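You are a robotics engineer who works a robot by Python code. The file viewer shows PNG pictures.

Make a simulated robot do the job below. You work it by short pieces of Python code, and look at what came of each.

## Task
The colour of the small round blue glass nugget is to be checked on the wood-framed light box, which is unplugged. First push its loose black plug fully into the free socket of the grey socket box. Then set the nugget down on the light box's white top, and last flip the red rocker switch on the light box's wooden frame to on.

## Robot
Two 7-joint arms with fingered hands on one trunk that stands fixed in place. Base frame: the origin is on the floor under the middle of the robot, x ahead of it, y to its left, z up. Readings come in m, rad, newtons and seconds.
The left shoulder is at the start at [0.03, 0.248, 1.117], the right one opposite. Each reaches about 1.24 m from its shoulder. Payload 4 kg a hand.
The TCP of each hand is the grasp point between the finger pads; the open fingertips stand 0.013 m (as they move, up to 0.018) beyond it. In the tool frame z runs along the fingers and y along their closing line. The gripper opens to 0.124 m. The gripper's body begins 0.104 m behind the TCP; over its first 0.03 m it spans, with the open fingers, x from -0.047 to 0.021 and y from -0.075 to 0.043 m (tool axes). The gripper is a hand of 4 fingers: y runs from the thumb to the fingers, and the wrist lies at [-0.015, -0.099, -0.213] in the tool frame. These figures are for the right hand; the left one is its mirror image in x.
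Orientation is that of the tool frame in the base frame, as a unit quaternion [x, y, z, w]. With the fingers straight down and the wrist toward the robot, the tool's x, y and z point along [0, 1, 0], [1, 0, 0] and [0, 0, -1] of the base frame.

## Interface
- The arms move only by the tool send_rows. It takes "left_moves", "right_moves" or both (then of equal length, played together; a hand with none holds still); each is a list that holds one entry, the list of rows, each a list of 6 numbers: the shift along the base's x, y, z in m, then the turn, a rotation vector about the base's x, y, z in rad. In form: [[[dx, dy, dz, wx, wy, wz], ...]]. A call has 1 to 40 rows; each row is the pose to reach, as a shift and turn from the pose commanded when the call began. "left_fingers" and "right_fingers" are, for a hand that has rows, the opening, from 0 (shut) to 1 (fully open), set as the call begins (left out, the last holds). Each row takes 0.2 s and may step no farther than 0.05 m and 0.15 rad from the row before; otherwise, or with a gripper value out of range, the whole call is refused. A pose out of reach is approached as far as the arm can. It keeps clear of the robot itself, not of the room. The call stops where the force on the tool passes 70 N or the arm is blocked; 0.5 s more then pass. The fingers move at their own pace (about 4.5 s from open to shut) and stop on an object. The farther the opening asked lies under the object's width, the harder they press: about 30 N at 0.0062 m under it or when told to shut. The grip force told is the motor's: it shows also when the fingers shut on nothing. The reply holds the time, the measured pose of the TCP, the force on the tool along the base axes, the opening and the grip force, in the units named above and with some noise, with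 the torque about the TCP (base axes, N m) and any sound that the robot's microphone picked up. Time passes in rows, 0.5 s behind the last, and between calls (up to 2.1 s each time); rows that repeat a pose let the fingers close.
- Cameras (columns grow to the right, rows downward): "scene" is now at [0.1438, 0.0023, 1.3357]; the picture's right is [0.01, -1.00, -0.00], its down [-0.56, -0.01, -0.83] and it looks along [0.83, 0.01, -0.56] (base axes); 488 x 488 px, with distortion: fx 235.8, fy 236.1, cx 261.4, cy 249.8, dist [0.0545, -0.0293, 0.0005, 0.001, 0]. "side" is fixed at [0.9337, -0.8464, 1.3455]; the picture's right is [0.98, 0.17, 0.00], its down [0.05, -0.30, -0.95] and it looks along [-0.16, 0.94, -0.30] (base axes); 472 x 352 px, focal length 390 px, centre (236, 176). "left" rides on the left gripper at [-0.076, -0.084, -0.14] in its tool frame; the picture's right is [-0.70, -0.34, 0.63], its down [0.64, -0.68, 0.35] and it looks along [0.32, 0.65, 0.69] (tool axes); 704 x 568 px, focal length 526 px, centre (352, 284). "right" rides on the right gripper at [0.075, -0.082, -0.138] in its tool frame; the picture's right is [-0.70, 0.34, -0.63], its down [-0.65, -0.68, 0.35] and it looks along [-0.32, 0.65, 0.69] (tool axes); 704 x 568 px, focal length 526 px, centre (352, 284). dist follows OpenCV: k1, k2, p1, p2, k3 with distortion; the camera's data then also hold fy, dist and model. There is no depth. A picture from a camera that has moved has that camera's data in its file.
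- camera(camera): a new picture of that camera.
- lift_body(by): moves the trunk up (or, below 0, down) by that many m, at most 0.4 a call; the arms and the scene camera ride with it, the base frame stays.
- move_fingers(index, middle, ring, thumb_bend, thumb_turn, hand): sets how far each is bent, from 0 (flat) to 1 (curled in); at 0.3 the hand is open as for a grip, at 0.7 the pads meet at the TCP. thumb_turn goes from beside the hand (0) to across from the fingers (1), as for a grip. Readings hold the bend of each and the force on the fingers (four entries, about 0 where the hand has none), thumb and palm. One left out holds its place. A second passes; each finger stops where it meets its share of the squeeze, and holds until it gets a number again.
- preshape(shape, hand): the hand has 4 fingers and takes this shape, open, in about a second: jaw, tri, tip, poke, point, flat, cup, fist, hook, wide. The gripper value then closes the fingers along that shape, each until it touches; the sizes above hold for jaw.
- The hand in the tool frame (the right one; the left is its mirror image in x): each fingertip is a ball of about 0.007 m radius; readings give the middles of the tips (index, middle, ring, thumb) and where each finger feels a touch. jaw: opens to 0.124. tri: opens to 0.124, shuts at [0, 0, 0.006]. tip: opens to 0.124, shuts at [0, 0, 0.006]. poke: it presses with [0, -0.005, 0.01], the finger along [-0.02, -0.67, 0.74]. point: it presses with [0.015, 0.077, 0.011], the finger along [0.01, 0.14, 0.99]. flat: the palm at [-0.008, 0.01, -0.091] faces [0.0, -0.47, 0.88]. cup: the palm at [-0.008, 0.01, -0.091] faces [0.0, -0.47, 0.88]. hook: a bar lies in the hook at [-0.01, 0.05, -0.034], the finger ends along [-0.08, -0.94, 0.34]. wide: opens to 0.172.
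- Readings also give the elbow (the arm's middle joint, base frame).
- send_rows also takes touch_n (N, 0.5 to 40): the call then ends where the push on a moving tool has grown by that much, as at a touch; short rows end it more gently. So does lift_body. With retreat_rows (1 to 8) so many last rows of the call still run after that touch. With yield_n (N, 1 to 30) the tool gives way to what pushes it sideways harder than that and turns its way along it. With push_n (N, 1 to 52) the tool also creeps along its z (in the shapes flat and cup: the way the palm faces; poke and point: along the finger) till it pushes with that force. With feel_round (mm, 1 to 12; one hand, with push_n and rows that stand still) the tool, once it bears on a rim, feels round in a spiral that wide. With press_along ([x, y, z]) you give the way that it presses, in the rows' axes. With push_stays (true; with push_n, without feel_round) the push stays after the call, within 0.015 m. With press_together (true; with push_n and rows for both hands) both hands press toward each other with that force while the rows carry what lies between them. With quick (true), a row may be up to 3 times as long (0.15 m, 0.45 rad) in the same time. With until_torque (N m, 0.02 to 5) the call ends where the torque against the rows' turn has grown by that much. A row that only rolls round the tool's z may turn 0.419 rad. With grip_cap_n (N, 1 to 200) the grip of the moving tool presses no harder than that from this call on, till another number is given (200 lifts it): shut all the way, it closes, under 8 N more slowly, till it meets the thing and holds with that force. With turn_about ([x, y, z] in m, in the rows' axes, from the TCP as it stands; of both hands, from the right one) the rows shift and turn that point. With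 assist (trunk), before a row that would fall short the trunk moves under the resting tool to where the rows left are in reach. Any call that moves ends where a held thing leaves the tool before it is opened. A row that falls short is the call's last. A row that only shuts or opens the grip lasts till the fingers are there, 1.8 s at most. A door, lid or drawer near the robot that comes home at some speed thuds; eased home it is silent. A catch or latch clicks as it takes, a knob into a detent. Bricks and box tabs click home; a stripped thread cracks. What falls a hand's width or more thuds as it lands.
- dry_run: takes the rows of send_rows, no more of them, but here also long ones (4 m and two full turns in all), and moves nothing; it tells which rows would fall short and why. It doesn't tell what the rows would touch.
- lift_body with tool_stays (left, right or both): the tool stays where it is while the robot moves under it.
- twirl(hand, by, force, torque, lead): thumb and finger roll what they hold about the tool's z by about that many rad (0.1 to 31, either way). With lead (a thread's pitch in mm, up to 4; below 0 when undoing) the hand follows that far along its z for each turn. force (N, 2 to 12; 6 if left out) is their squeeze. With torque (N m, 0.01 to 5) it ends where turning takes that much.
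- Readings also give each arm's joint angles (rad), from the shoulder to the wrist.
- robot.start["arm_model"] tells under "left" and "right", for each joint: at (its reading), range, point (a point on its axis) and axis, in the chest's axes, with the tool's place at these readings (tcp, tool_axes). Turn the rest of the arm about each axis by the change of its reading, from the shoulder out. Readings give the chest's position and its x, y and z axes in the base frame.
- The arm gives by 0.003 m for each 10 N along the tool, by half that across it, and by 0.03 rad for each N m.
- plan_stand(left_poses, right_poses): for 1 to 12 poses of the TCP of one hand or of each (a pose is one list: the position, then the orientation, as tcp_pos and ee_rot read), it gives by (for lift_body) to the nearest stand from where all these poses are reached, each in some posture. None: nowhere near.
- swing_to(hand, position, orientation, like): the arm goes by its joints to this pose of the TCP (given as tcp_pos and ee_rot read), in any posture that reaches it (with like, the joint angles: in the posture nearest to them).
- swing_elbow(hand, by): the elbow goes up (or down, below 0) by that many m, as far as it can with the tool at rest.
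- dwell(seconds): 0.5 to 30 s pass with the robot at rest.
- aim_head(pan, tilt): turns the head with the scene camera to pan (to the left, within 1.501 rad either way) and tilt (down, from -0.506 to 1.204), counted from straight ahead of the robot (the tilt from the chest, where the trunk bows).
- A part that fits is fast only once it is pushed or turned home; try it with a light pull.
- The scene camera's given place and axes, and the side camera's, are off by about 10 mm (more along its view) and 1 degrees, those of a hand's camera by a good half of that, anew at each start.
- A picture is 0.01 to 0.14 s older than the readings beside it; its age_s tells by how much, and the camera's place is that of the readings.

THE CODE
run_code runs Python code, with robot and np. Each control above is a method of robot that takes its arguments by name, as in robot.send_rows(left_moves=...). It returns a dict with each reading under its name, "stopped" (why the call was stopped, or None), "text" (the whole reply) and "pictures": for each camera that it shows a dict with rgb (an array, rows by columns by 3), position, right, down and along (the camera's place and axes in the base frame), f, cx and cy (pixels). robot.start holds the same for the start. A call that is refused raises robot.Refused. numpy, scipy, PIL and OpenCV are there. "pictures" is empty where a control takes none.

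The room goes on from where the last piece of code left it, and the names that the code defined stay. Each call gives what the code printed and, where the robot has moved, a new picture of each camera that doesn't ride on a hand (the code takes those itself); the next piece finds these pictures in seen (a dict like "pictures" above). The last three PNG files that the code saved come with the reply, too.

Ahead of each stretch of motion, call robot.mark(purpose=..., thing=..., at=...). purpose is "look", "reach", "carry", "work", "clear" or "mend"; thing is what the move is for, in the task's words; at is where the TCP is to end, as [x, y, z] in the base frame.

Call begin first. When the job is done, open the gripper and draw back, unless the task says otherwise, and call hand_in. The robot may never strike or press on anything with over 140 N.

Request:
begin()

```text
The code runs in /workdir/runs/start0.
time: 0.0
left_tcp_pos: [0.7493, 0.4357, 1.2437]
left_ee_rot: [0.707, 0.707, -0.001, 0.001]
left_wrist_force: [-0.2, -0.8, -0.5]
left_moment: [0.02, 0.0, 0.0]
left_grip_width: 0.1237
left_gripper_force: 0.0
left_shape: jaw
left_bend: [0.3, 0.3, 0.3, 0.3, 0.98]
left_finger forces: [0.0, 0.0, 0.0, 0.1, 0.0, 0.1]
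left_fingertips: [[-0.0086, 0.0691, 0.0051], [0.0094, 0.069, 0.005], [0.0256, 0.0698, 0.0001], [-0.0001, -0.0693, 0.001]]
left_joint angles: [1.475, 0.803, -0.492, 1.653, 1.014, -1.955, 0.429]
left_elbow: [0.4026, 0.6094, 1.0778]
right_tcp_pos: [0.6863, -0.2416, 1.3239]
right_ee_rot: [0.708, 0.706, -0.001, 0.0]
right_wrist_force: [1.6, 0.4, 0.8]
right_moment: [0.02, -0.03, 0.0]
right_grip_width: 0.1238
right_gripper_force: 0.0
right_shape: jaw
right_bend: [0.3, 0.3, 0.3, 0.3, 0.98]
right_finger forces: [0.0, 0.0, 0.1, 0.1, 0.1, 0.1]
right_fingertips: [[0.0082, 0.069, 0.0049], [-0.0089, 0.0691, 0.005], [-0.0263, 0.0701, -0.0001], [0.0006, -0.069, 0.0009]]
right_joint angles: [2.018, 0.805, -1.147, 1.761, -1.74, 1.806, -2.25]
right_elbow: [0.388, -0.604, 1.2621]
trunk travel left (down, up): [-0.278, 0.2]
chest position: [-0.0034, 0.0007, 1.1195]
chest axes: [[0.9947, -0.0001, -0.1025], [0.0, 1.0, -0.0006], [0.1025, 0.0006, 0.9947]]
head pan, tilt: [0.014, 0.494]
at 0 s; pictures: scene, side
```

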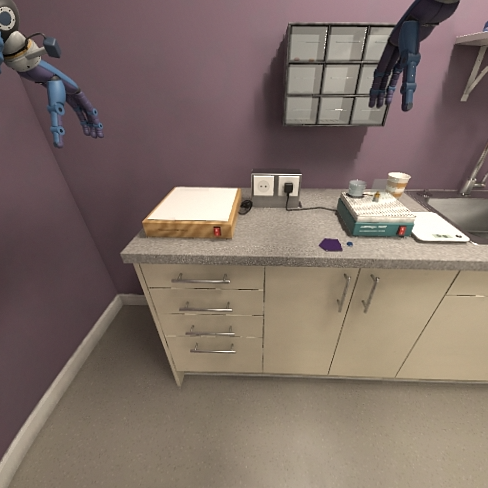

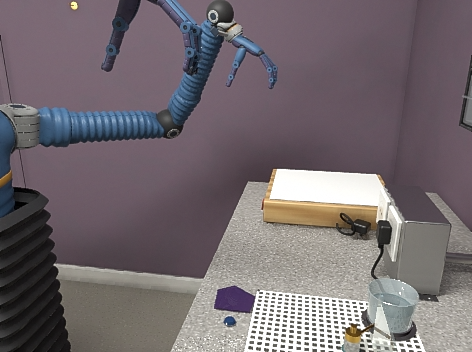

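```python
from PIL import Image
import cv2
def save(p,name,box=None,s=1):
    im=Image.fromarray(np.asarray(p['rgb']).astype(np.uint8))
    if box: im=im.crop(box)
    im=im.resize((int(im.width*s),int(im.height*s)),Image.LANCZOS)
    im.save(name)
print(robot.start.keys())
P=robot.start['pictures']
for k in P: print(k,{a:b for a,b in P[k].items() if a!='rgb'})
save(P['scene'],'a.png',(130,150,430,280),4)
save(P['side'],'b.png',(200,150,472,352),4)
r=robot.camera(camera='right'); pr=r['pictures']['right']; print({a:b for a,b in pr.items() if a!='rgb'})
r=robot.camera(camera='left'); pl=r['pictures']['left']; print({a:b for a,b in pl.items() if a!='rgb'})
Image.fromarray(np.hstack([pl['rgb'],pr['rgb']]).astype(np.uint8)).save('c.png')
print(robot.start['arm_model'])
```

```text
dict_keys(['stopped', 'text', 'time', 'left_tcp_pos', 'left_ee_rot', 'left_wrist_force', 'left_moment', 'left_grip_width', 'left_gripper_force', 'left_shape', 'left_bend', 'left_finger forces', 'left_fingertips', 'left_joint angles', 'left_elbow', 'right_tcp_pos', 'right_ee_rot', 'right_wrist_force', 'right_moment', 'right_grip_width', 'right_gripper_force', 'right_shape', 'right_bend', 'right_finger forces', 'right_fingertips', 'right_joint angles', 'right_elbow', 'trunk travel left (down, up)', 'chest position', 'chest axes', 'head pan, tilt', 'pictures', 'arm_model'])
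scene {'position': array([0.1438, 0.0023, 1.3357]), 'right': array([ 1.380e-02, -9.999e-01, -8.000e-04]), 'down': array([-0.562 , -0.0071, -0.8271]), 'along': array([ 0.827 ,  0.0118, -0.562 ]), 'f': 235.8, 'cx': 261.4, 'cy': 249.8, 'fy': 236.1, 'dist': array([ 0.0545, -0.0293,  0.0005,  0.001 ,  0.    ]), 'model': 'radial', 'age_s': 0.086}
right {'position': array([ 0.6034, -0.1659,  1.4627]), 'right': array([ 0.3364, -0.6965,  0.6337]), 'down': array([-0.6814, -0.6446, -0.3468]), 'along': array([ 0.65  , -0.3152, -0.6914]), 'f': 526.4, 'cx': 352.0, 'cy': 284.0, 'age_s': 0.084}
left {'position': array([0.6659, 0.3589, 1.384 ]), 'right': array([-0.3382, -0.6966, -0.6328]), 'down': array([-0.6829,  0.6443, -0.3443]), 'along': array([ 0.6476,  0.3156, -0.6935]), 'f': 526.4, 'cx': 352.0, 'cy': 284.0, 'age_s': 0.101}
side {'position': array([ 0.9337, -0.8464,  1.3455]), 'right': array([0.985 , 0.1726, 0.    ]), 'down': array([ 0.0522, -0.298 , -0.9531]), 'along': array([-0.1645,  0.9388, -0.3025]), 'f': 390.3, 'cx': 236.0, 'cy': 176.0, 'age_s': 0.109}
{'position': array([ 0.6034, -0.1659,  1.4627]), 'right': array([ 0.3364, -0.6965,  0.6337]), 'down': array([-0.6814, -0.6446, -0.3468]), 'along': array([ 0.65  , -0.3152, -0.6914]), 'f': 526.4, 'cx': 352.0, 'cy': 284.0, 'age_s': 0.084}
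{'position': array([0.6659, 0.3589, 1.384 ]), 'right': array([-0.3382, -0.6966, -0.6328]), 'down': array([-0.6829,  0.6443, -0.3443]), 'along': array([ 0.6476,  0.3156, -0.6935]), 'f': 526.4, 'cx': 352.0, 'cy': 284.0, 'age_s': 0.101}
{'left': {'at': [1.47515, 0.8032, -0.49183, 1.653, 1.01473, -1.95425, 0.42918], 'range': [[-1.15192, 2.96706], [-0.40143, 2.56563], [-2.56563, 2.56563], [0.03491, 2.51327], [-2.86234, 2.86234], [-2.00713, 2.00713], [-3.00197, 3.00197]], 'point': [[0.0338, 0.1621, 0.0017], [0.0338, 0.2474, 0.0017], [0.1417, 0.3596, -0.008], [0.4087, 0.6096, 0.0003], [0.4904, 0.5755, 0.1311], [0.6078, 0.4494, 0.4083], [0.6454, 0.4494, 0.3681]], 'axis': [[0.0001, -1.0, -0.0006], [0.0902, -0.0006, 0.9959], [-0.6915, -0.7197, 0.0622], [0.5892, -0.6117, -0.5279], [-0.3598, 0.3864, -0.8493], [-0.3035, -0.9092, -0.2851], [-0.6836, -0.0007, 0.7298]], 'slides': [False, False, False, False, False, False, False], 'tcp': [0.7291, 0.4345, 0.2068], 'tool_axes': [[-0.0002, 1.0, 0.0008], [0.9943, 0.0001, 0.1068], [0.1068, 0.0008, -0.9943]]}, 'right': {'at': [2.01725, 0.80442, -1.14633, 1.76104, -1.74079, 1.80694, -2.24955], 'range': [[-1.15192, 2.96706], [-0.40143, 2.56563], [-2.56563, 2.56563], [0.03491, 2.51327], [-2.86234, 2.86234], [-2.00713, 2.00713], [-3.00197, 3.00197]], 'point': [[0.0339, -0.1634, 0.0015], [0.0339, -0.2488, 0.0014], [0.1312, -0.3612, 0.0486], [0.3734, -0.6004, 0.1827], [0.4424, -0.5057, 0.2885], [0.5356, -0.2588, 0.4806], [0.5732, -0.2587, 0.4404]], 'axis': [[0.0001, -1.0, -0.0006], [0.4366, 0.0006, -0.8997], [0.624, -0.7206, 0.3024], [-0.6647, -0.2861, 0.6901], [0.2854, 0.7564, 0.5885], [-0.568, 0.6281, -0.5318], [0.6837, 0.0004, -0.7298]], 'slides': [False, False, False, False, False, False, False], 'tcp': [0.6569, -0.2437, 0.2792], 'tool_axes': [[0.0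, 1.0, 0.0005], [0.9943, -0.0001, 0.1069], [0.1069, 0.0005, -0.9943]]}}
at 0 s; pictures: a.png, b.png, c.png
```

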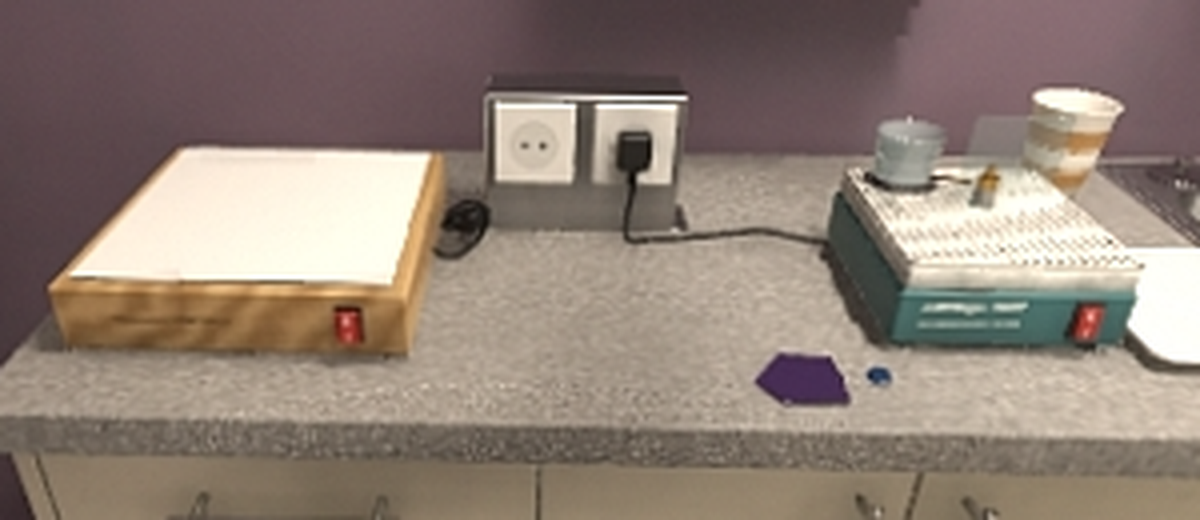

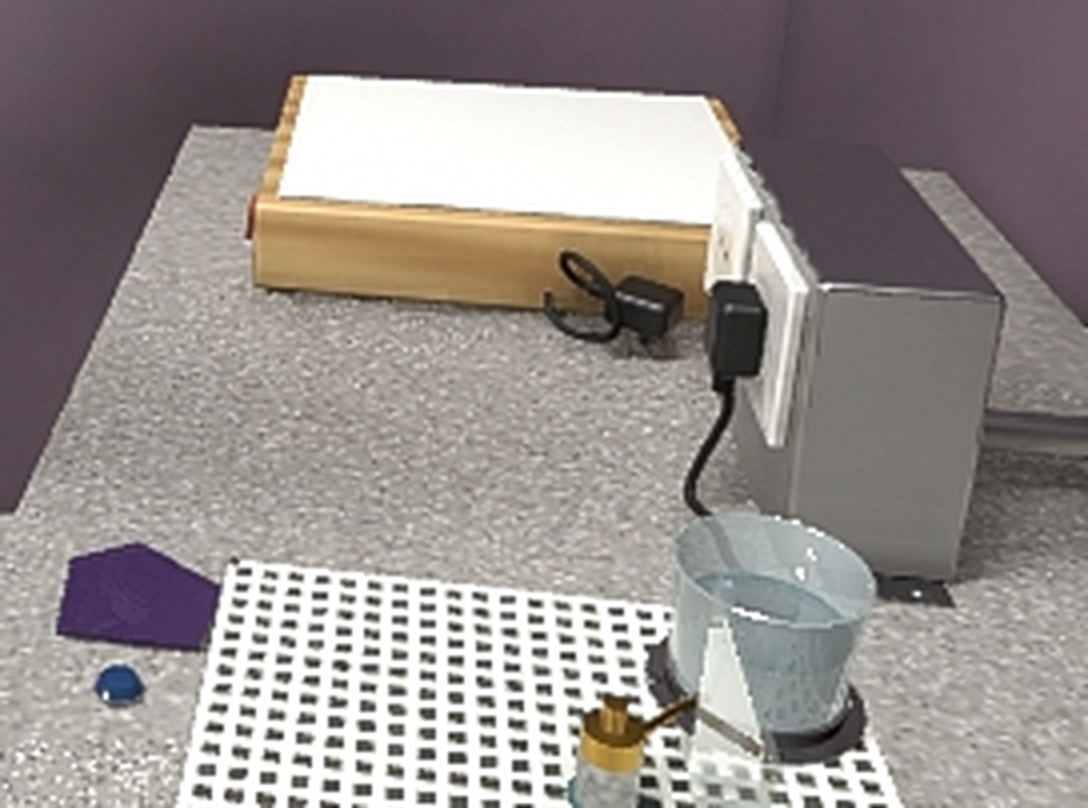

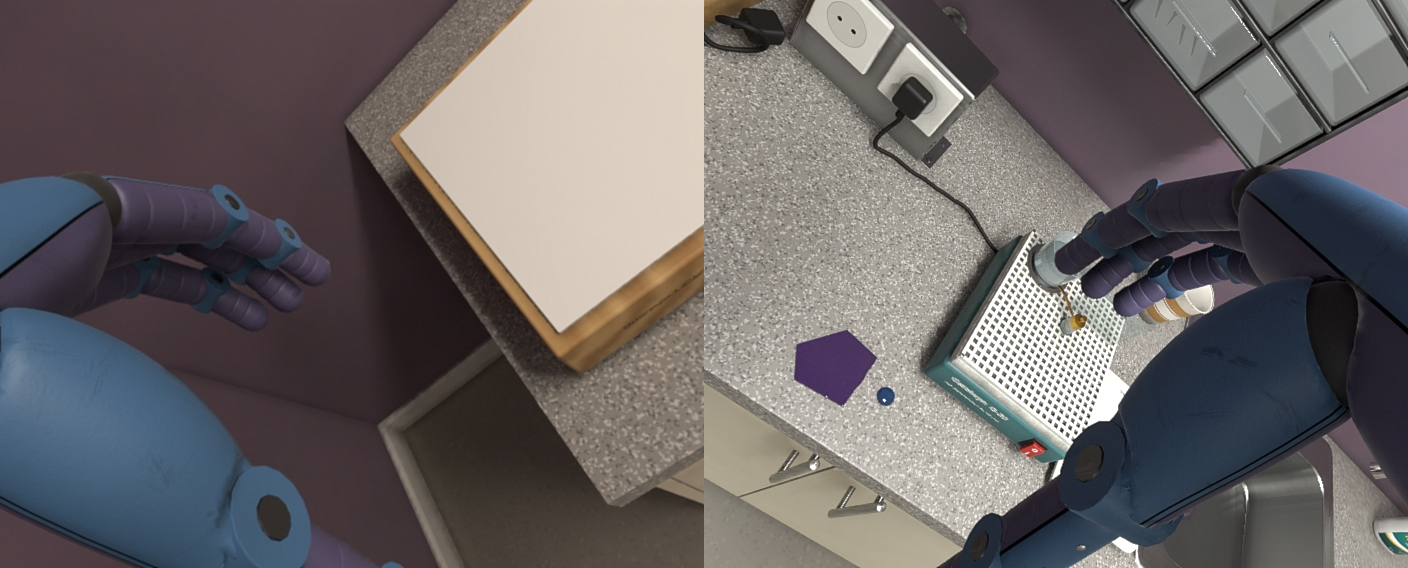

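```python
def ray(p,uv):
    u,v=uv
    if 'dist' in p and p.get('dist') is not None:
        K=np.array([[p['f'],0,p['cx']],[0,p.get('fy',p['f']),p['cy']],[0,0,1.]])
        x,y=cv2.undistortPoints(np.array([[[u,v]]],float),K,np.array(p['dist'],float))[0,0]
    else:
        x=(u-p['cx'])/p['f']; y=(v-p['cy'])/p['f']
    d=np.array(p['right'])*x+np.array(p['down'])*y+np.array(p['along'])
    return np.array(p['position'],float), d/np.linalg.norm(d)
def proj(p,X):
    d=np.array(X,float)-p['position']
    c=np.array([d@p['right'],d@p['down'],d@p['along']])
    if p.get('dist') is not None:
        K=np.array([[p['f'],0,p['cx']],[0,p.get('fy',p['f']),p['cy']],[0,0,1.]])
        return cv2.projectPoints(c[None],np.zeros(3),np.zeros(3),K,np.array(p['dist'],float))[0][0,0]
    return np.array([p['cx']+p['f']*c[0]/c[2],p['cy']+p['f']*c[1]/c[2]])
def tri(*obs):
    A=np.zeros((3,3));b=np.zeros(3);R=[]
    for p,uv in obs:
        o,d=ray(p,uv);M=np.eye(3)-np.outer(d,d);A+=M;b+=M@o;R.append((o,M))
    X=np.linalg.solve(A,b)
    return X.round(4),[round(float(np.linalg.norm(M@(X-o))),4) for o,M in R]
def onz(p,uv,z):
    o,d=ray(p,uv);return (o+d*(z-o[2])/d[2]).round(4)
def avg(cam,n=8):
    ps=[robot.camera(camera=cam)['pictures'][cam] for i in range(n)]
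    p=dict(ps[-1]);p['rgb']=np.mean([q['rgb'] for q in ps],0).round().astype(np.uint8);return p
S0=avg('scene',6);D0=avg('side',6);R0=avg('right',4)
save(R0,'a.png',(0,0,300,180),4)
save(D0,'b.png',(325,180,425,260),12)
save(S0,'c.png',(230,165,310,225),14)
```

```text
at 0 s; pictures: a.png, b.png, c.png
```

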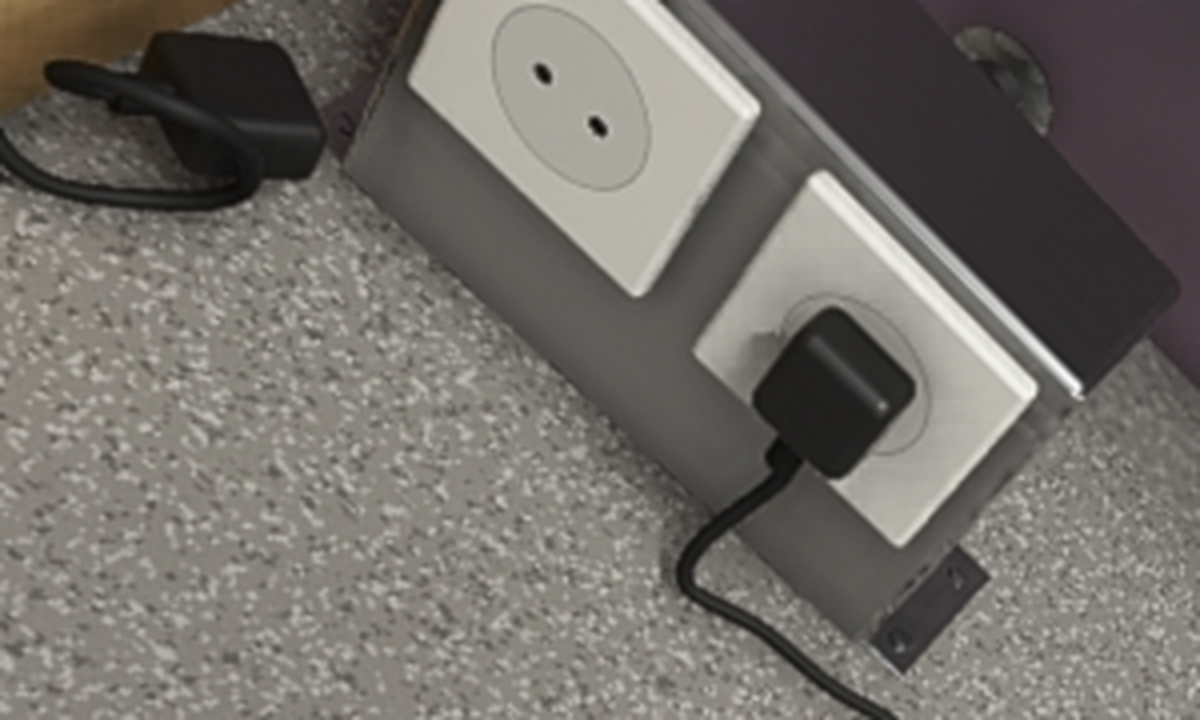

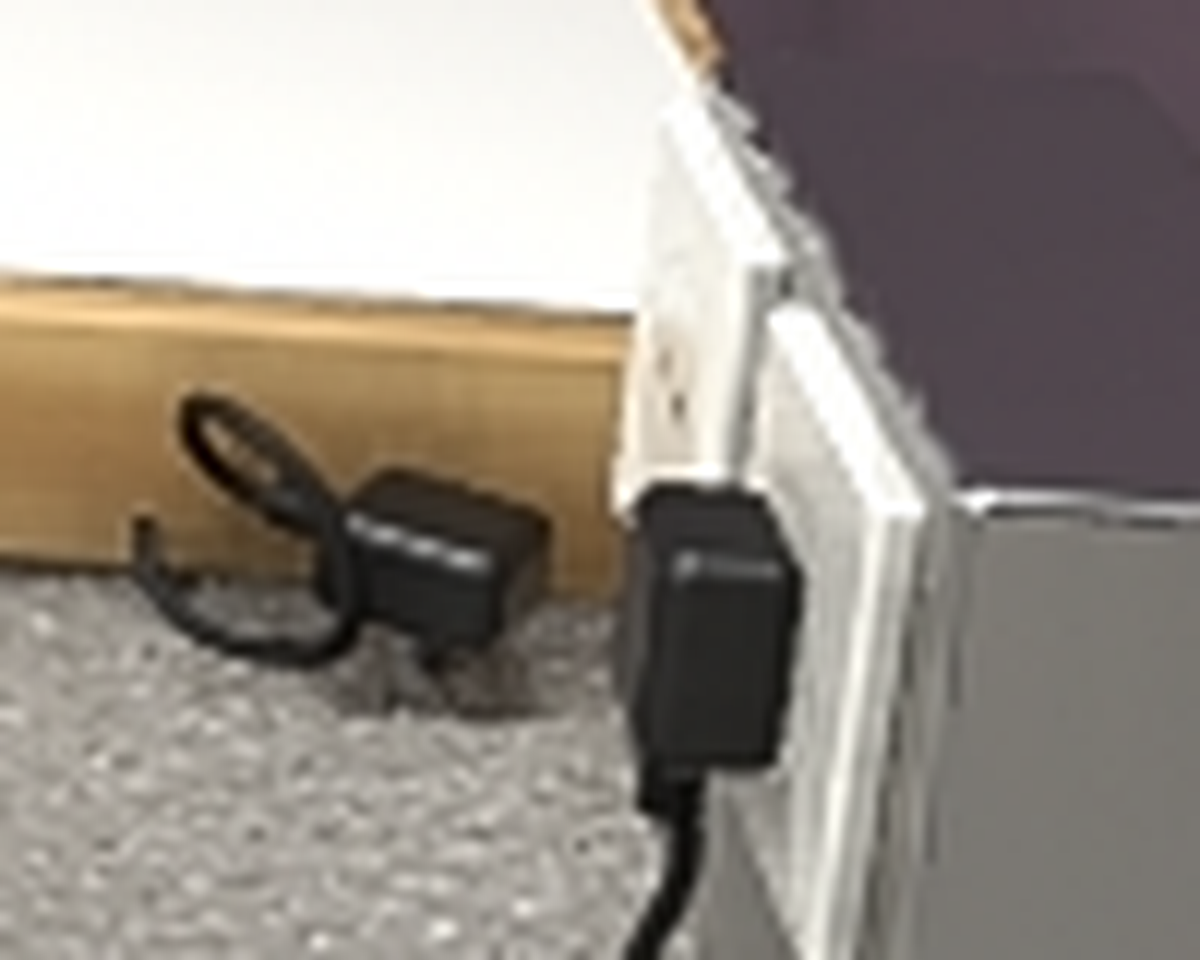

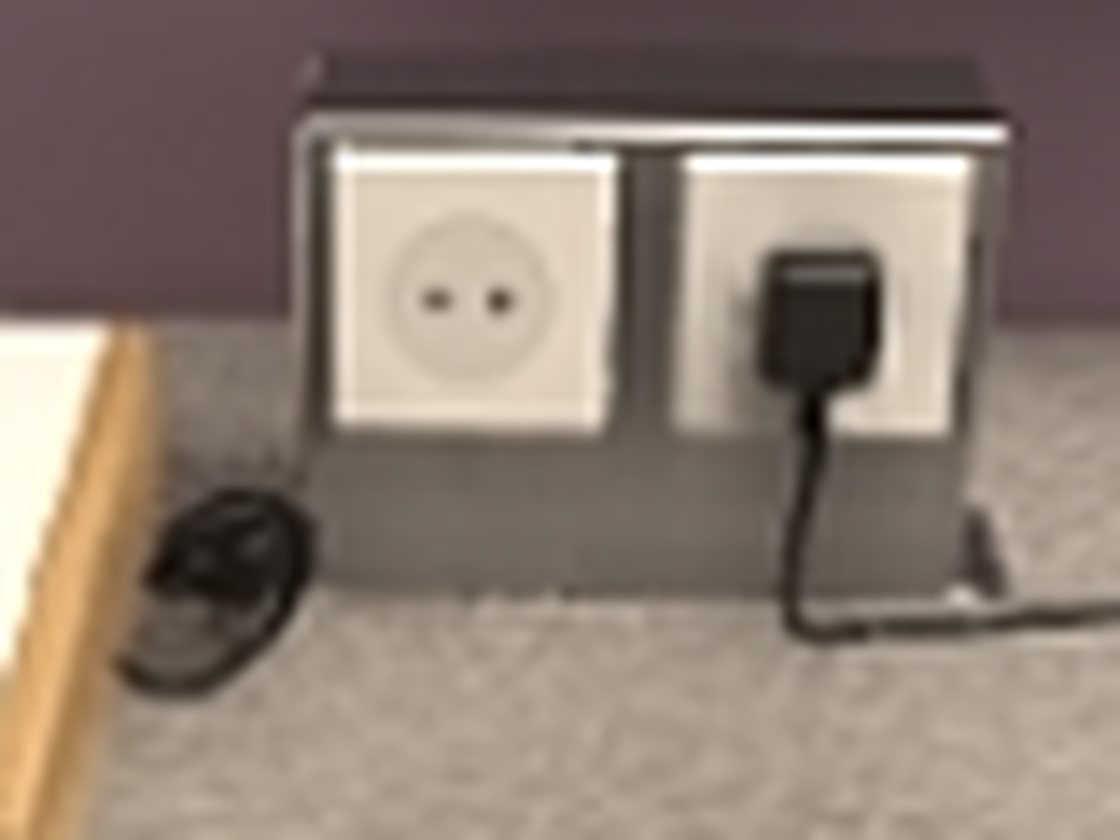

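```python
print('hole L',tri((R0,(135.5,18.3)),(S0,(261.07,186.4)),(D0,(380.6,210.2))))
print('hole R',tri((R0,(149.3,31.5)),(S0,(265.6,186.4)),(D0,(381.5,213.75))))
print('nugget',tri((R0,(182,396)),(S0,(349.75,244)),(D0,(230,321.25))))
print('plug',tri((R0,(59,26)),(S0,(245.5,204)),(D0,(361.5,226.5))))
save(R0,'a.png',(0,250,400,568),3)
save(D0,'b.png',(160,150,472,352),4)
save(S0,'c.png',(110,160,430,280),5)
```

```text
hole L (array([1.1139, 0.0149, 1.0005]), [0.0041, 0.0037, 0.0043])
hole R (array([ 1.1131, -0.0042,  1.0006]), [0.0039, 0.0036, 0.0035])
nugget (array([ 0.8283, -0.2922,  0.9018]), [0.0063, 0.0057, 0.003])
plug (array([1.0883, 0.078 , 0.9308]), [0.0071, 0.0057, 0.0027])
at 0 s; pictures: a.png, b.png, c.png
```

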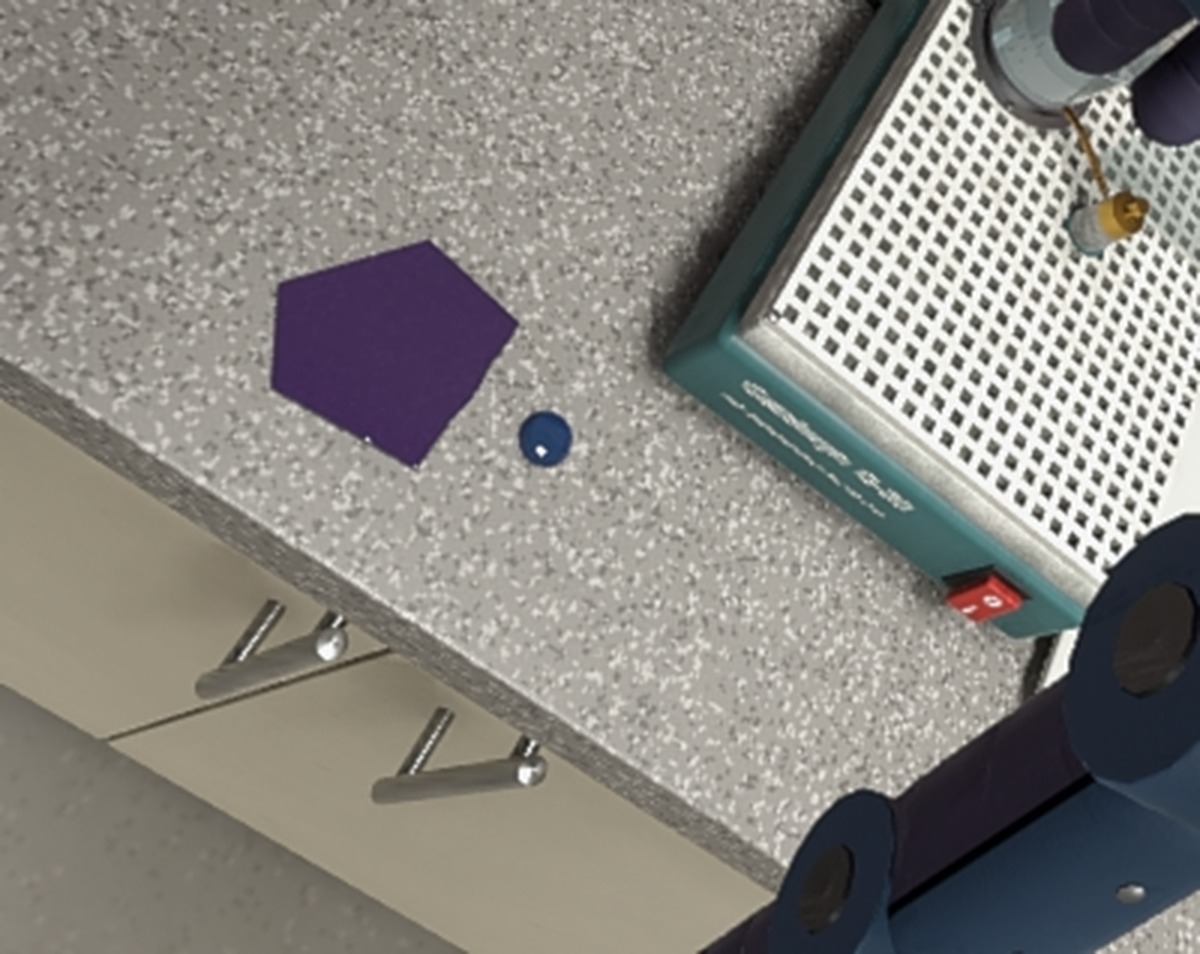

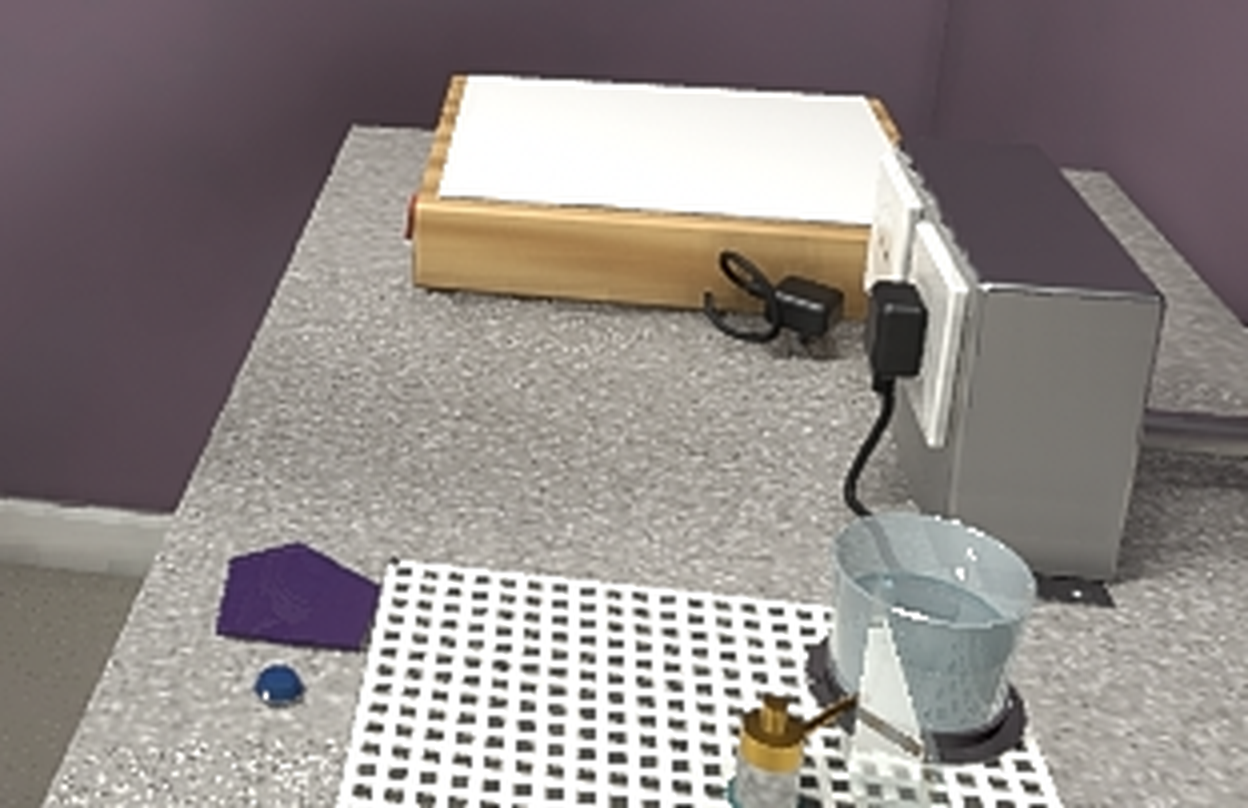

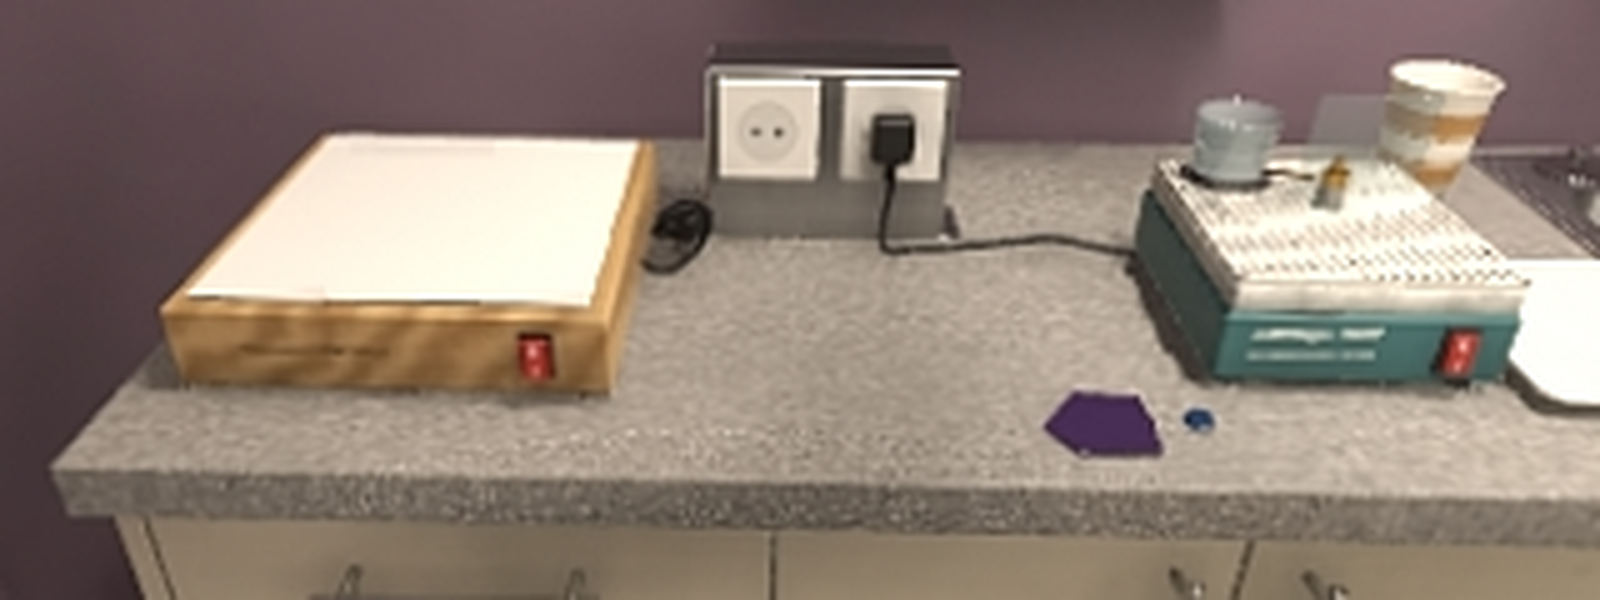

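```python
from scipy.spatial.transform import Rotation as Rot
from scipy.optimize import least_squares
from PIL import ImageDraw
L0=avg('left',4)
st=robot.start
def T(st,h): return np.array(st[h+'_tcp_pos']),Rot.from_quat(st[h+'_ee_rot'])
def tips(st,h):
    p,R=T(st,h);return p+R.apply(np.array(st[h+'_fingertips']))
def draw(p,name,pts=[],box=None,s=1,lines=[],rad=None):
    im=Image.fromarray(np.asarray(p['rgb']).astype(np.uint8))
    if box is None: box=(0,0,im.width,im.height)
    im=im.crop(box);im=im.resize((int(im.width*s),int(im.height*s)),Image.LANCZOS)
    d=ImageDraw.Draw(im)
    f=lambda X:(proj(p,X)-np.array(box[:2]))*s
    for X in pts:
        u,v=f(X);r=3 if rad is None else rad*p['f']/((np.array(X)-p['position'])@p['along'])*s
        d.ellipse([u-r,v-r,u+r,v+r],outline=(0,255,0))
    for a,b in lines:
        d.line([tuple(f(a)),tuple(f(b))],fill=(0,255,0))
    im.save(name)
draw(R0,'a.png',tips(st,'right')[:3],(300,180,520,360),5,rad=0.007)
draw(L0,'b.png',tips(st,'left')[:3],(180,180,400,360),5,rad=0.007)
draw(S0,'c.png',list(tips(st,'left'))+list(tips(st,'right')),(0,0,488,170),3,rad=0.007)
```

```text
at 0 s; pictures: a.png, b.png, c.png
```

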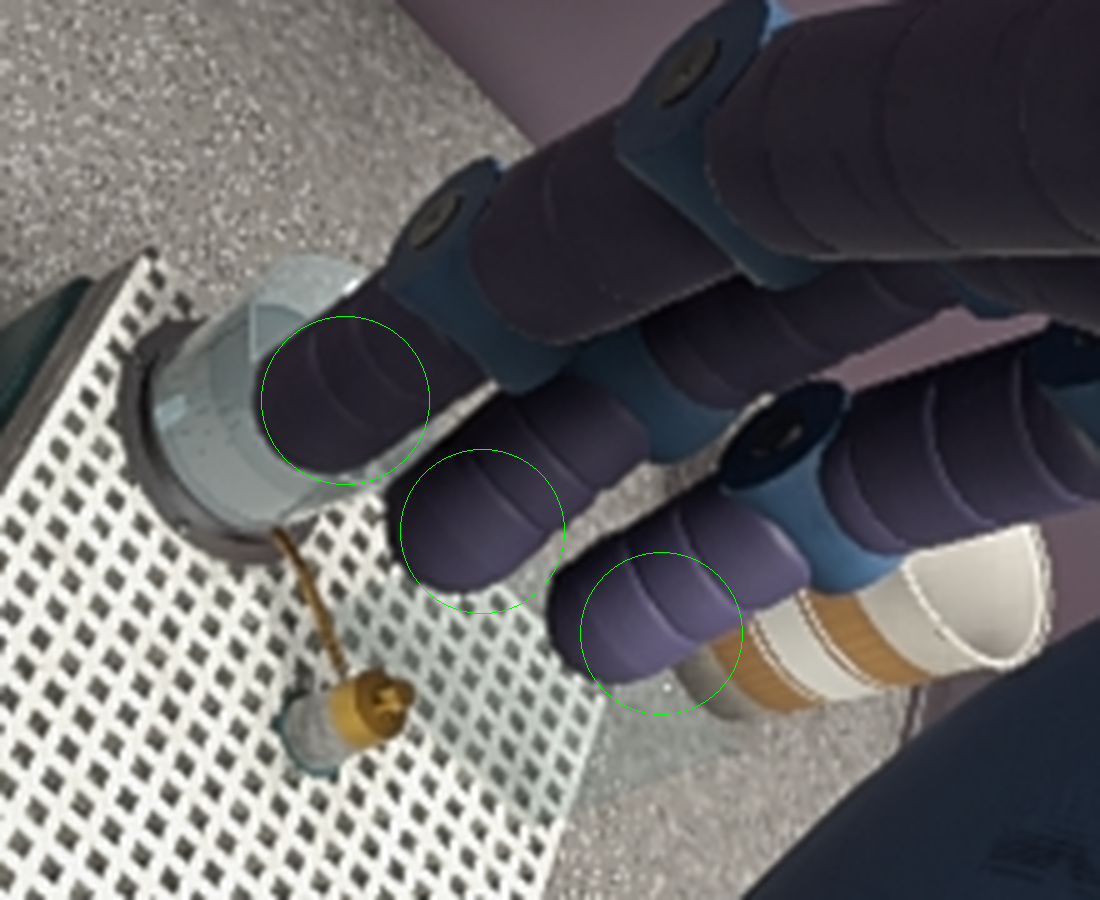

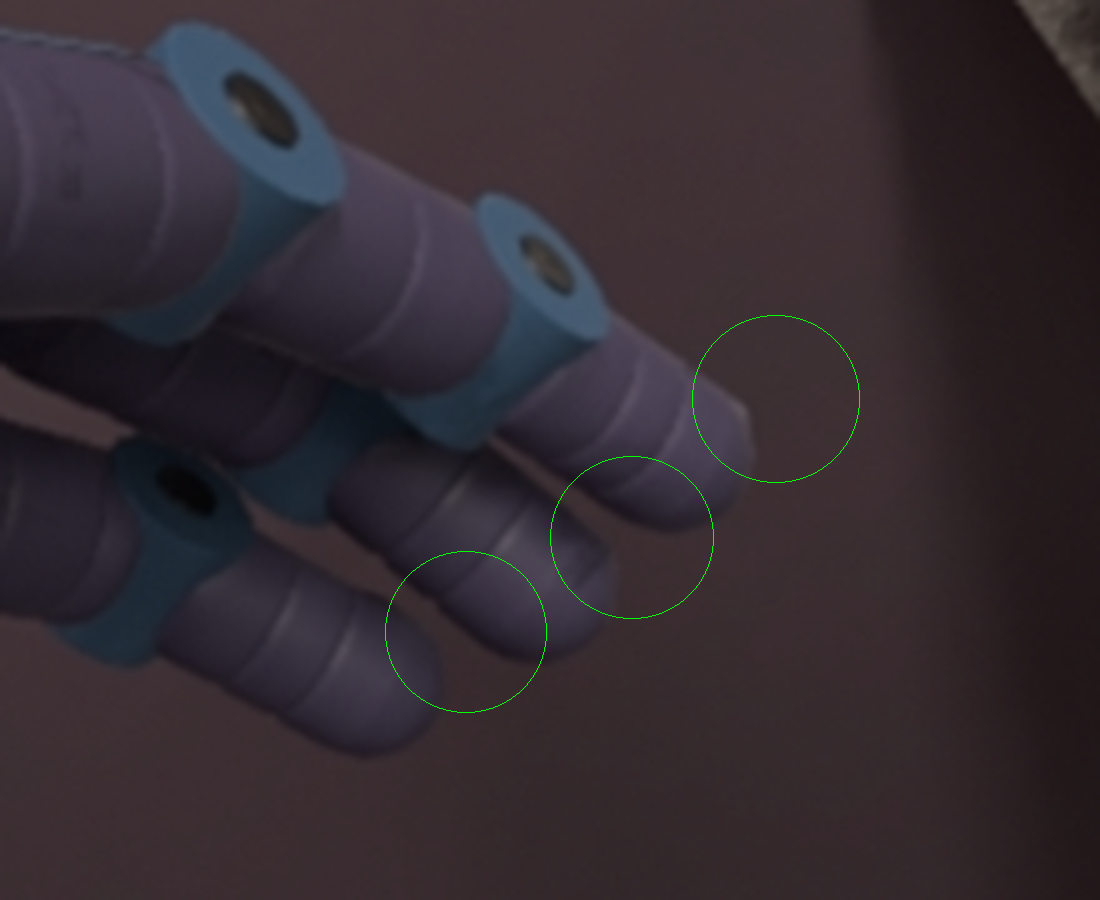

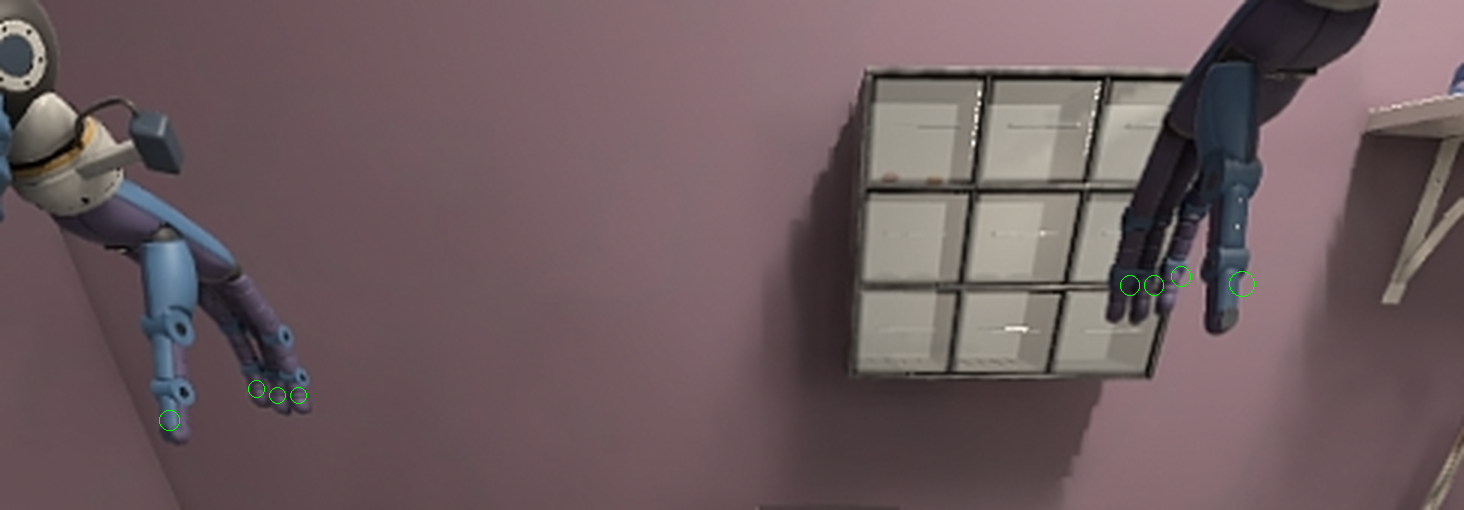

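```python
draw(D0,'a.png',list(tips(st,'left'))+list(tips(st,'right')),(90,20,300,110),7,rad=0.007)
save(L0,'b.png',(330,90,704,530),2.5)
```

```text
at 0 s; pictures: a.png, b.png
```

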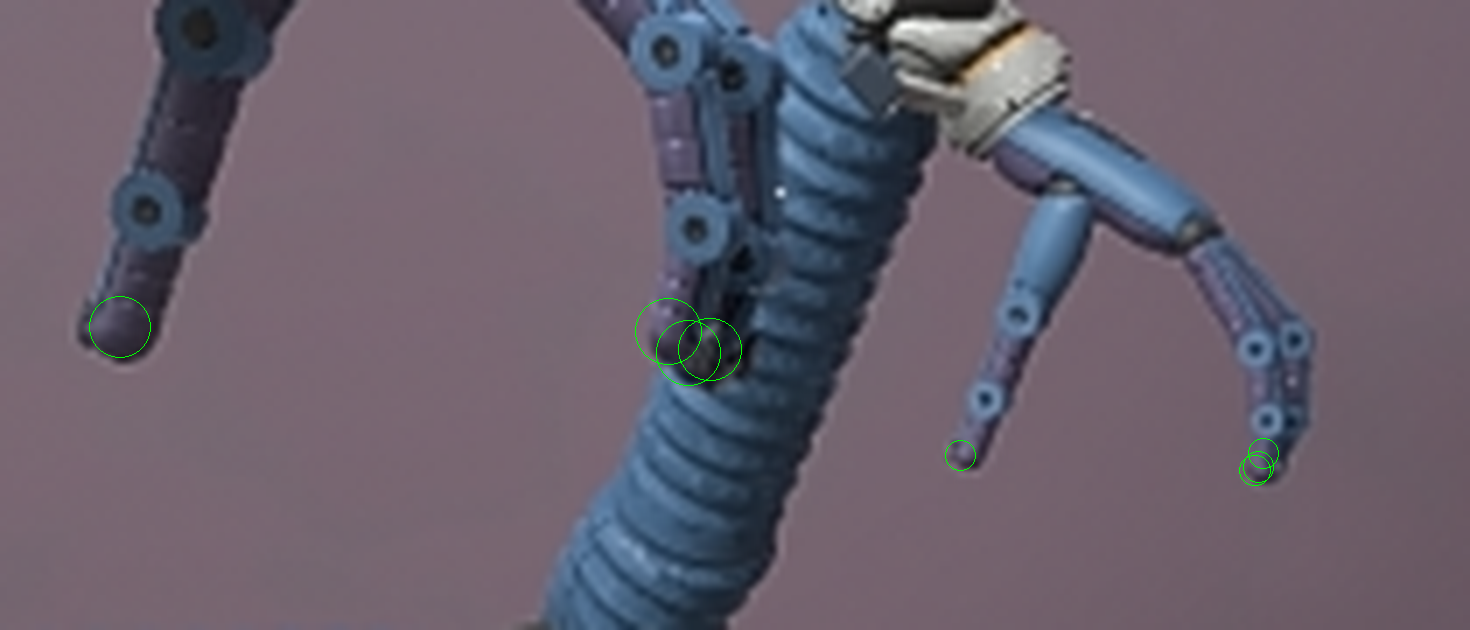

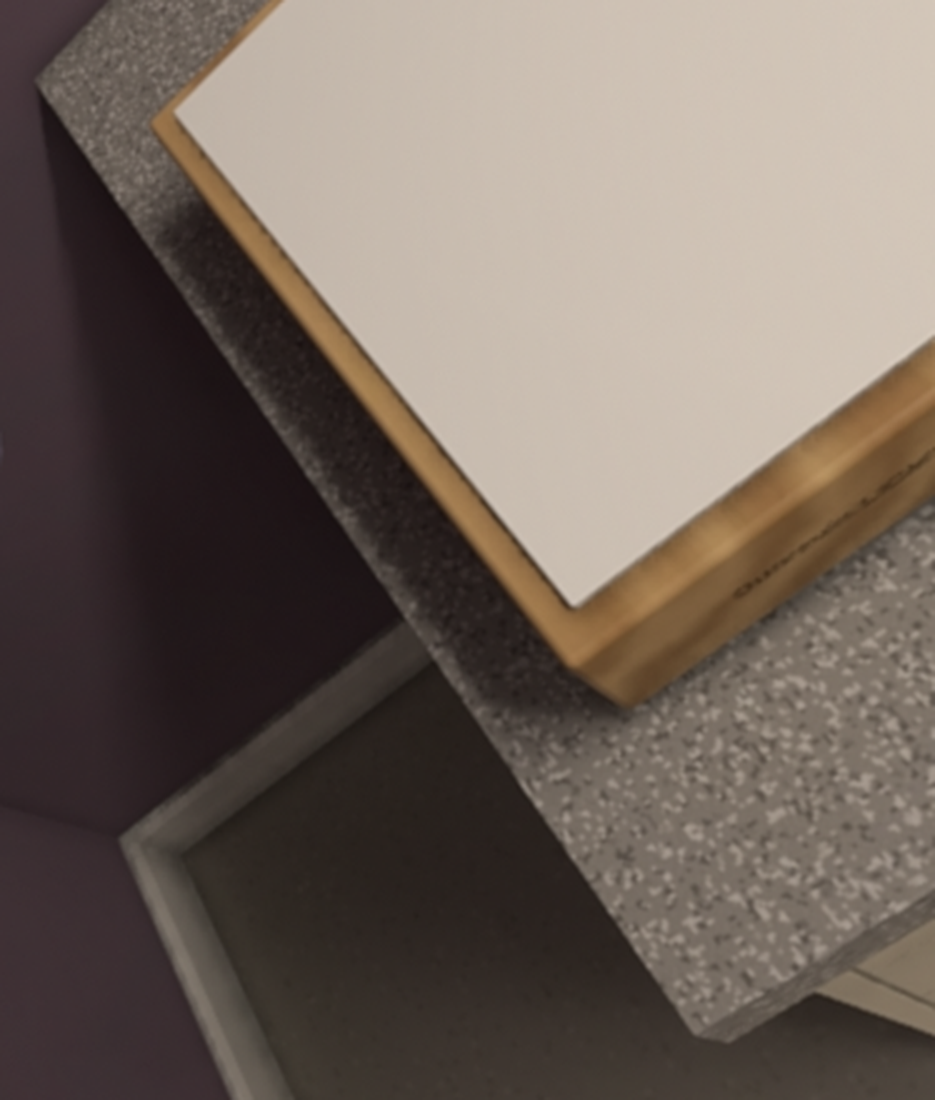

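```python
def c(o,s,*uv): return (o[0]+uv[0]/s,o[1]+uv[1]/s)
PIC={'S0':(S0,'scene'),'D0':(D0,'side'),'R0':(R0,'right'),'L0':(L0,'left')}
sA=lambda *a:c((110,160),5,*a); sB=lambda *a:c((230,165),14,*a); sC=lambda *a:c((0,0),3,*a)
dA=lambda *a:c((160,150),4,*a); dB=lambda *a:c((325,180),12,*a); dC=lambda *a:c((90,20),7,*a)
rA=lambda *a:c((0,0),4,*a); rB=lambda *a:c((0,250),3,*a); rC=lambda *a:c((300,180),5,*a)
lA=lambda *a:c((330,90),2.5,*a); lC=lambda *a:c((180,180),5,*a)
OBS={
'holeL':{'R0':rA(542,73),'S0':sB(435,300),'D0':dB(667,362)},
'holeR':{'R0':rA(597,126),'S0':sB(499,300),'D0':dB(678,405)},
'nug':{'R0':rB(545,439),'S0':sA(1198,420),'D0':dA(279,686)},
'pA':{'R0':rB(280,285),'S0':sA(1044,426),'D0':dA(299,543)},
'pB':{'R0':rB(429,240),'S0':sA(1076,392)},
'pC':{'R0':rB(518,323),'S0':sA(1142,396),'D0':dA(363,649)},
'pD':{'R0':rB(415,467),'S0':sA(1163,455),'D0':dA(216,633)},
'pE':{'R0':rB(271,386),'S0':sA(1078,455),'D0':dA(231,558)},
'wFL':{'L0':lA(574,607),'S0':sA(187,296),'D0':dA(468,77)},
'wBL':{'L0':lA(173,111),'S0':sA(329,135),'D0':dA(868,97)},
'wFR':{'S0':sA(589,304),'D0':dA(439,196)},
'ftFL':{'L0':lA(574,668),'S0':sA(161,309),'D0':dA(452,76)},
'fbFL':{'L0':lA(628,709),'S0':sA(184,385)},
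'ftFR':{'S0':sA(610,322),'D0':dA(416,203)},
'fbFR':{'S0':sA(612,392),'D0':dA(415,285)},
'cFL':{'L0':lA(697,1036),'S0':sA(51,467),'D0':dA(353,126)},
'cBL':{'L0':lA(36,80),'D0':dA(1106,172)},
'lpBL':{'R0':rA(408,80),'S0':sB(335,425)},
'lpBR':{'R0':rA(637,297),'S0':sB(603,430)},
'lpTR':{'R0':rA(750,115),'S0':sB(617,160),'D0':dB(750,265)},
'rpTL':{'R0':rA(812,178),'S0':sB(685,165),'D0':dB(770,315)},
'rpBL':{'R0':rA(693,351),'S0':sB(675,432)},
'rpBR':{'R0':rA(899,547),'S0':sB(950,435),'D0':dA(928,443)},
'rpTR':{'R0':rA(1028,396),'S0':sB(970,168),'D0':dB(885,515)},
'sbTR':{'R0':rA(1080,398),'S0':sB(1008,135),'D0':dB(970,505)},
'sbBL':{'R0':rA(343,170),'S0':sB(305,585)},
'sbBR':{'R0':rA(856,641),'S0':sB(965,597)},
'sbTRb':{'R0':rA(1183,287),'D0':dA(1163,295)},
}
tl=tips(st,'left');tr=tips(st,'right')
CTRL=[('R0',tr[0],rC(333,392)),('R0',tr[1],rC(464,514)),('R0',tr[2],rC(624,606)),
('L0',tl[0],lC(672,451)),('L0',tl[1],lC(539,581)),('L0',tl[2],lC(363,678)),
('S0',tl[0],sC(302,404)),('S0',tl[1],sC(283,404)),('S0',tl[2],sC(262,398)),('S0',tl[3],sC(177,432)),
('S0',tr[0],sC(1115,313)),('S0',tr[1],sC(1138,314)),('S0',tr[2],sC(1165,306)),('S0',tr[3],sC(1220,318)),
('D0',tr[3],dC(122,327)),('D0',tl[3],dC(968,453)),('D0',tl[0],dC(1263,470)),('D0',tr[2],dC(675,331))]
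CAMS=['scene','side','right','left']
def corr(p,e):
    M=np.array([p['right'],p['down'],p['along']]).T
    U,_,V=np.linalg.svd(M);M=U@V
    q=dict(p);q['position']=p['position']+M@e[:3]
    M2=M@Rot.from_rotvec(e[3:6]).as_matrix()
    q['right'],q['down'],q['along']=M2.T
    return q
def BA(extra=None):
    names=list(OBS)
    X0=np.array([tri(*[(PIC[k][0],uv) for k,uv in OBS[n].items()])[0] for n in names])
    def res(x):
        E=dict(zip(CAMS,x[:24].reshape(4,6)));X=dict(zip(names,x[24:].reshape(-1,3)))
        Q={k:corr(p,E[cn]) for k,(p,cn) in PIC.items()}
        r=[]
        for n in names:
            for k,uv in OBS[n].items(): r+=list((proj(Q[k],X[n])-uv)/(0.4 if k[0] in 'SD' else 0.8))
        for k,Y,uv in CTRL: r+=list((proj(Q[k],Y)-uv)/(0.5 if k[0] in 'SD' else 1.5))
        for cn in CAMS:
            s=1 if cn in('scene','side') else .6
            r+=list(E[cn]/(s*np.array([.008,.008,.012,.012,.012,.012])))
        if extra: r+=extra(X)
        return np.array(r)
    s=least_squares(res,np.r_[np.zeros(24),X0.ravel()],loss='soft_l1',x_scale=0.01)
    return dict(zip(CAMS,s.x[:24].reshape(4,6))),dict(zip(names,s.x[24:].reshape(-1,3))),s
E,X,s=BA()
np.set_printoptions(precision=4,suppress=True,linewidth=160)
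print(np.sqrt(np.mean(s.fun**2)),np.abs(s.fun).max())
for k in E: print(k,E[k])
for k in X: print(k,X[k])
```

```text
0.547344698385084 2.0168791463220925
scene [ 0.0066 -0.01   -0.0139 -0.0041  0.0021 -0.0128]
side [ 0.0001 -0.0022  0.0016 -0.002  -0.0017 -0.0042]
right [-0.0024  0.0016 -0.0145  0.      0.0134  0.002 ]
left [ 0.008  -0.0039  0.0011  0.0011  0.002  -0.0045]
holeL [1.1115 0.0111 1.0081]
holeR [ 1.1106 -0.0083  1.0082]
nug [ 0.8268 -0.2985  0.9101]
pA [ 0.8163 -0.1921  0.9099]
pB [ 0.861  -0.2218  0.9109]
pC [ 0.8579 -0.2666  0.9092]
pD [ 0.792  -0.2659  0.908 ]
pE [ 0.7865 -0.2104  0.9095]
wFL [0.8525 0.3909 0.9779]
wBL [1.1669 0.3936 0.9778]
wFR [0.8537 0.1194 0.9766]
ftFL [0.838  0.4028 0.9747]
fbFL [0.8407 0.4045 0.9145]
ftFR [0.8396 0.1043 0.9749]
fbFR [0.8404 0.1062 0.9166]
cFL [0.7475 0.4498 0.9093]
cBL [1.3712 0.4542 0.9071]
lpBL [1.1132 0.0422 0.9672]
lpBR [ 1.1136 -0.0405  0.967 ]
lpTR [ 1.1128 -0.0405  1.0489]
rpTL [ 1.1125 -0.0622  1.0483]
rpBL [ 1.1131 -0.0622  0.9671]
rpBR [ 1.111  -0.1453  0.9691]
rpTR [ 1.1139 -0.1442  1.0478]
sbTR [ 1.1227 -0.1553  1.0549]
sbBL [1.1236 0.0524 0.9091]
sbBR [ 1.1229 -0.1551  0.9102]
sbTRb [ 1.1977 -0.1546  1.0574]
at 0 s; pictures: none, as the robot has not moved
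```

```python
Sc=corr(S0,E['scene']);Dc=corr(D0,E['side']);Rc=corr(R0,E['right']);Lc=corr(L0,E['left'])
def gam(p,g=0.5):
    q=dict(p);q['rgb']=(255*(np.asarray(p['rgb'])/255.)**g).astype(np.uint8);return q
R0b=avg('right',12);D0b=avg('side',12);S0b=avg('scene',12)
Rc['rgb']=R0b['rgb'];Dc['rgb']=D0b['rgb'];Sc['rgb']=S0b['rgb']
save(gam(Rc),'a.png',(0,0,100,70),12)
save(gam(Rc),'b.png',(160,60,260,140),12)
save(gam(Dc),'c.png',(330,205,400,255),16)
```

```text
at 0 s; pictures: a.png, b.png, c.png
```

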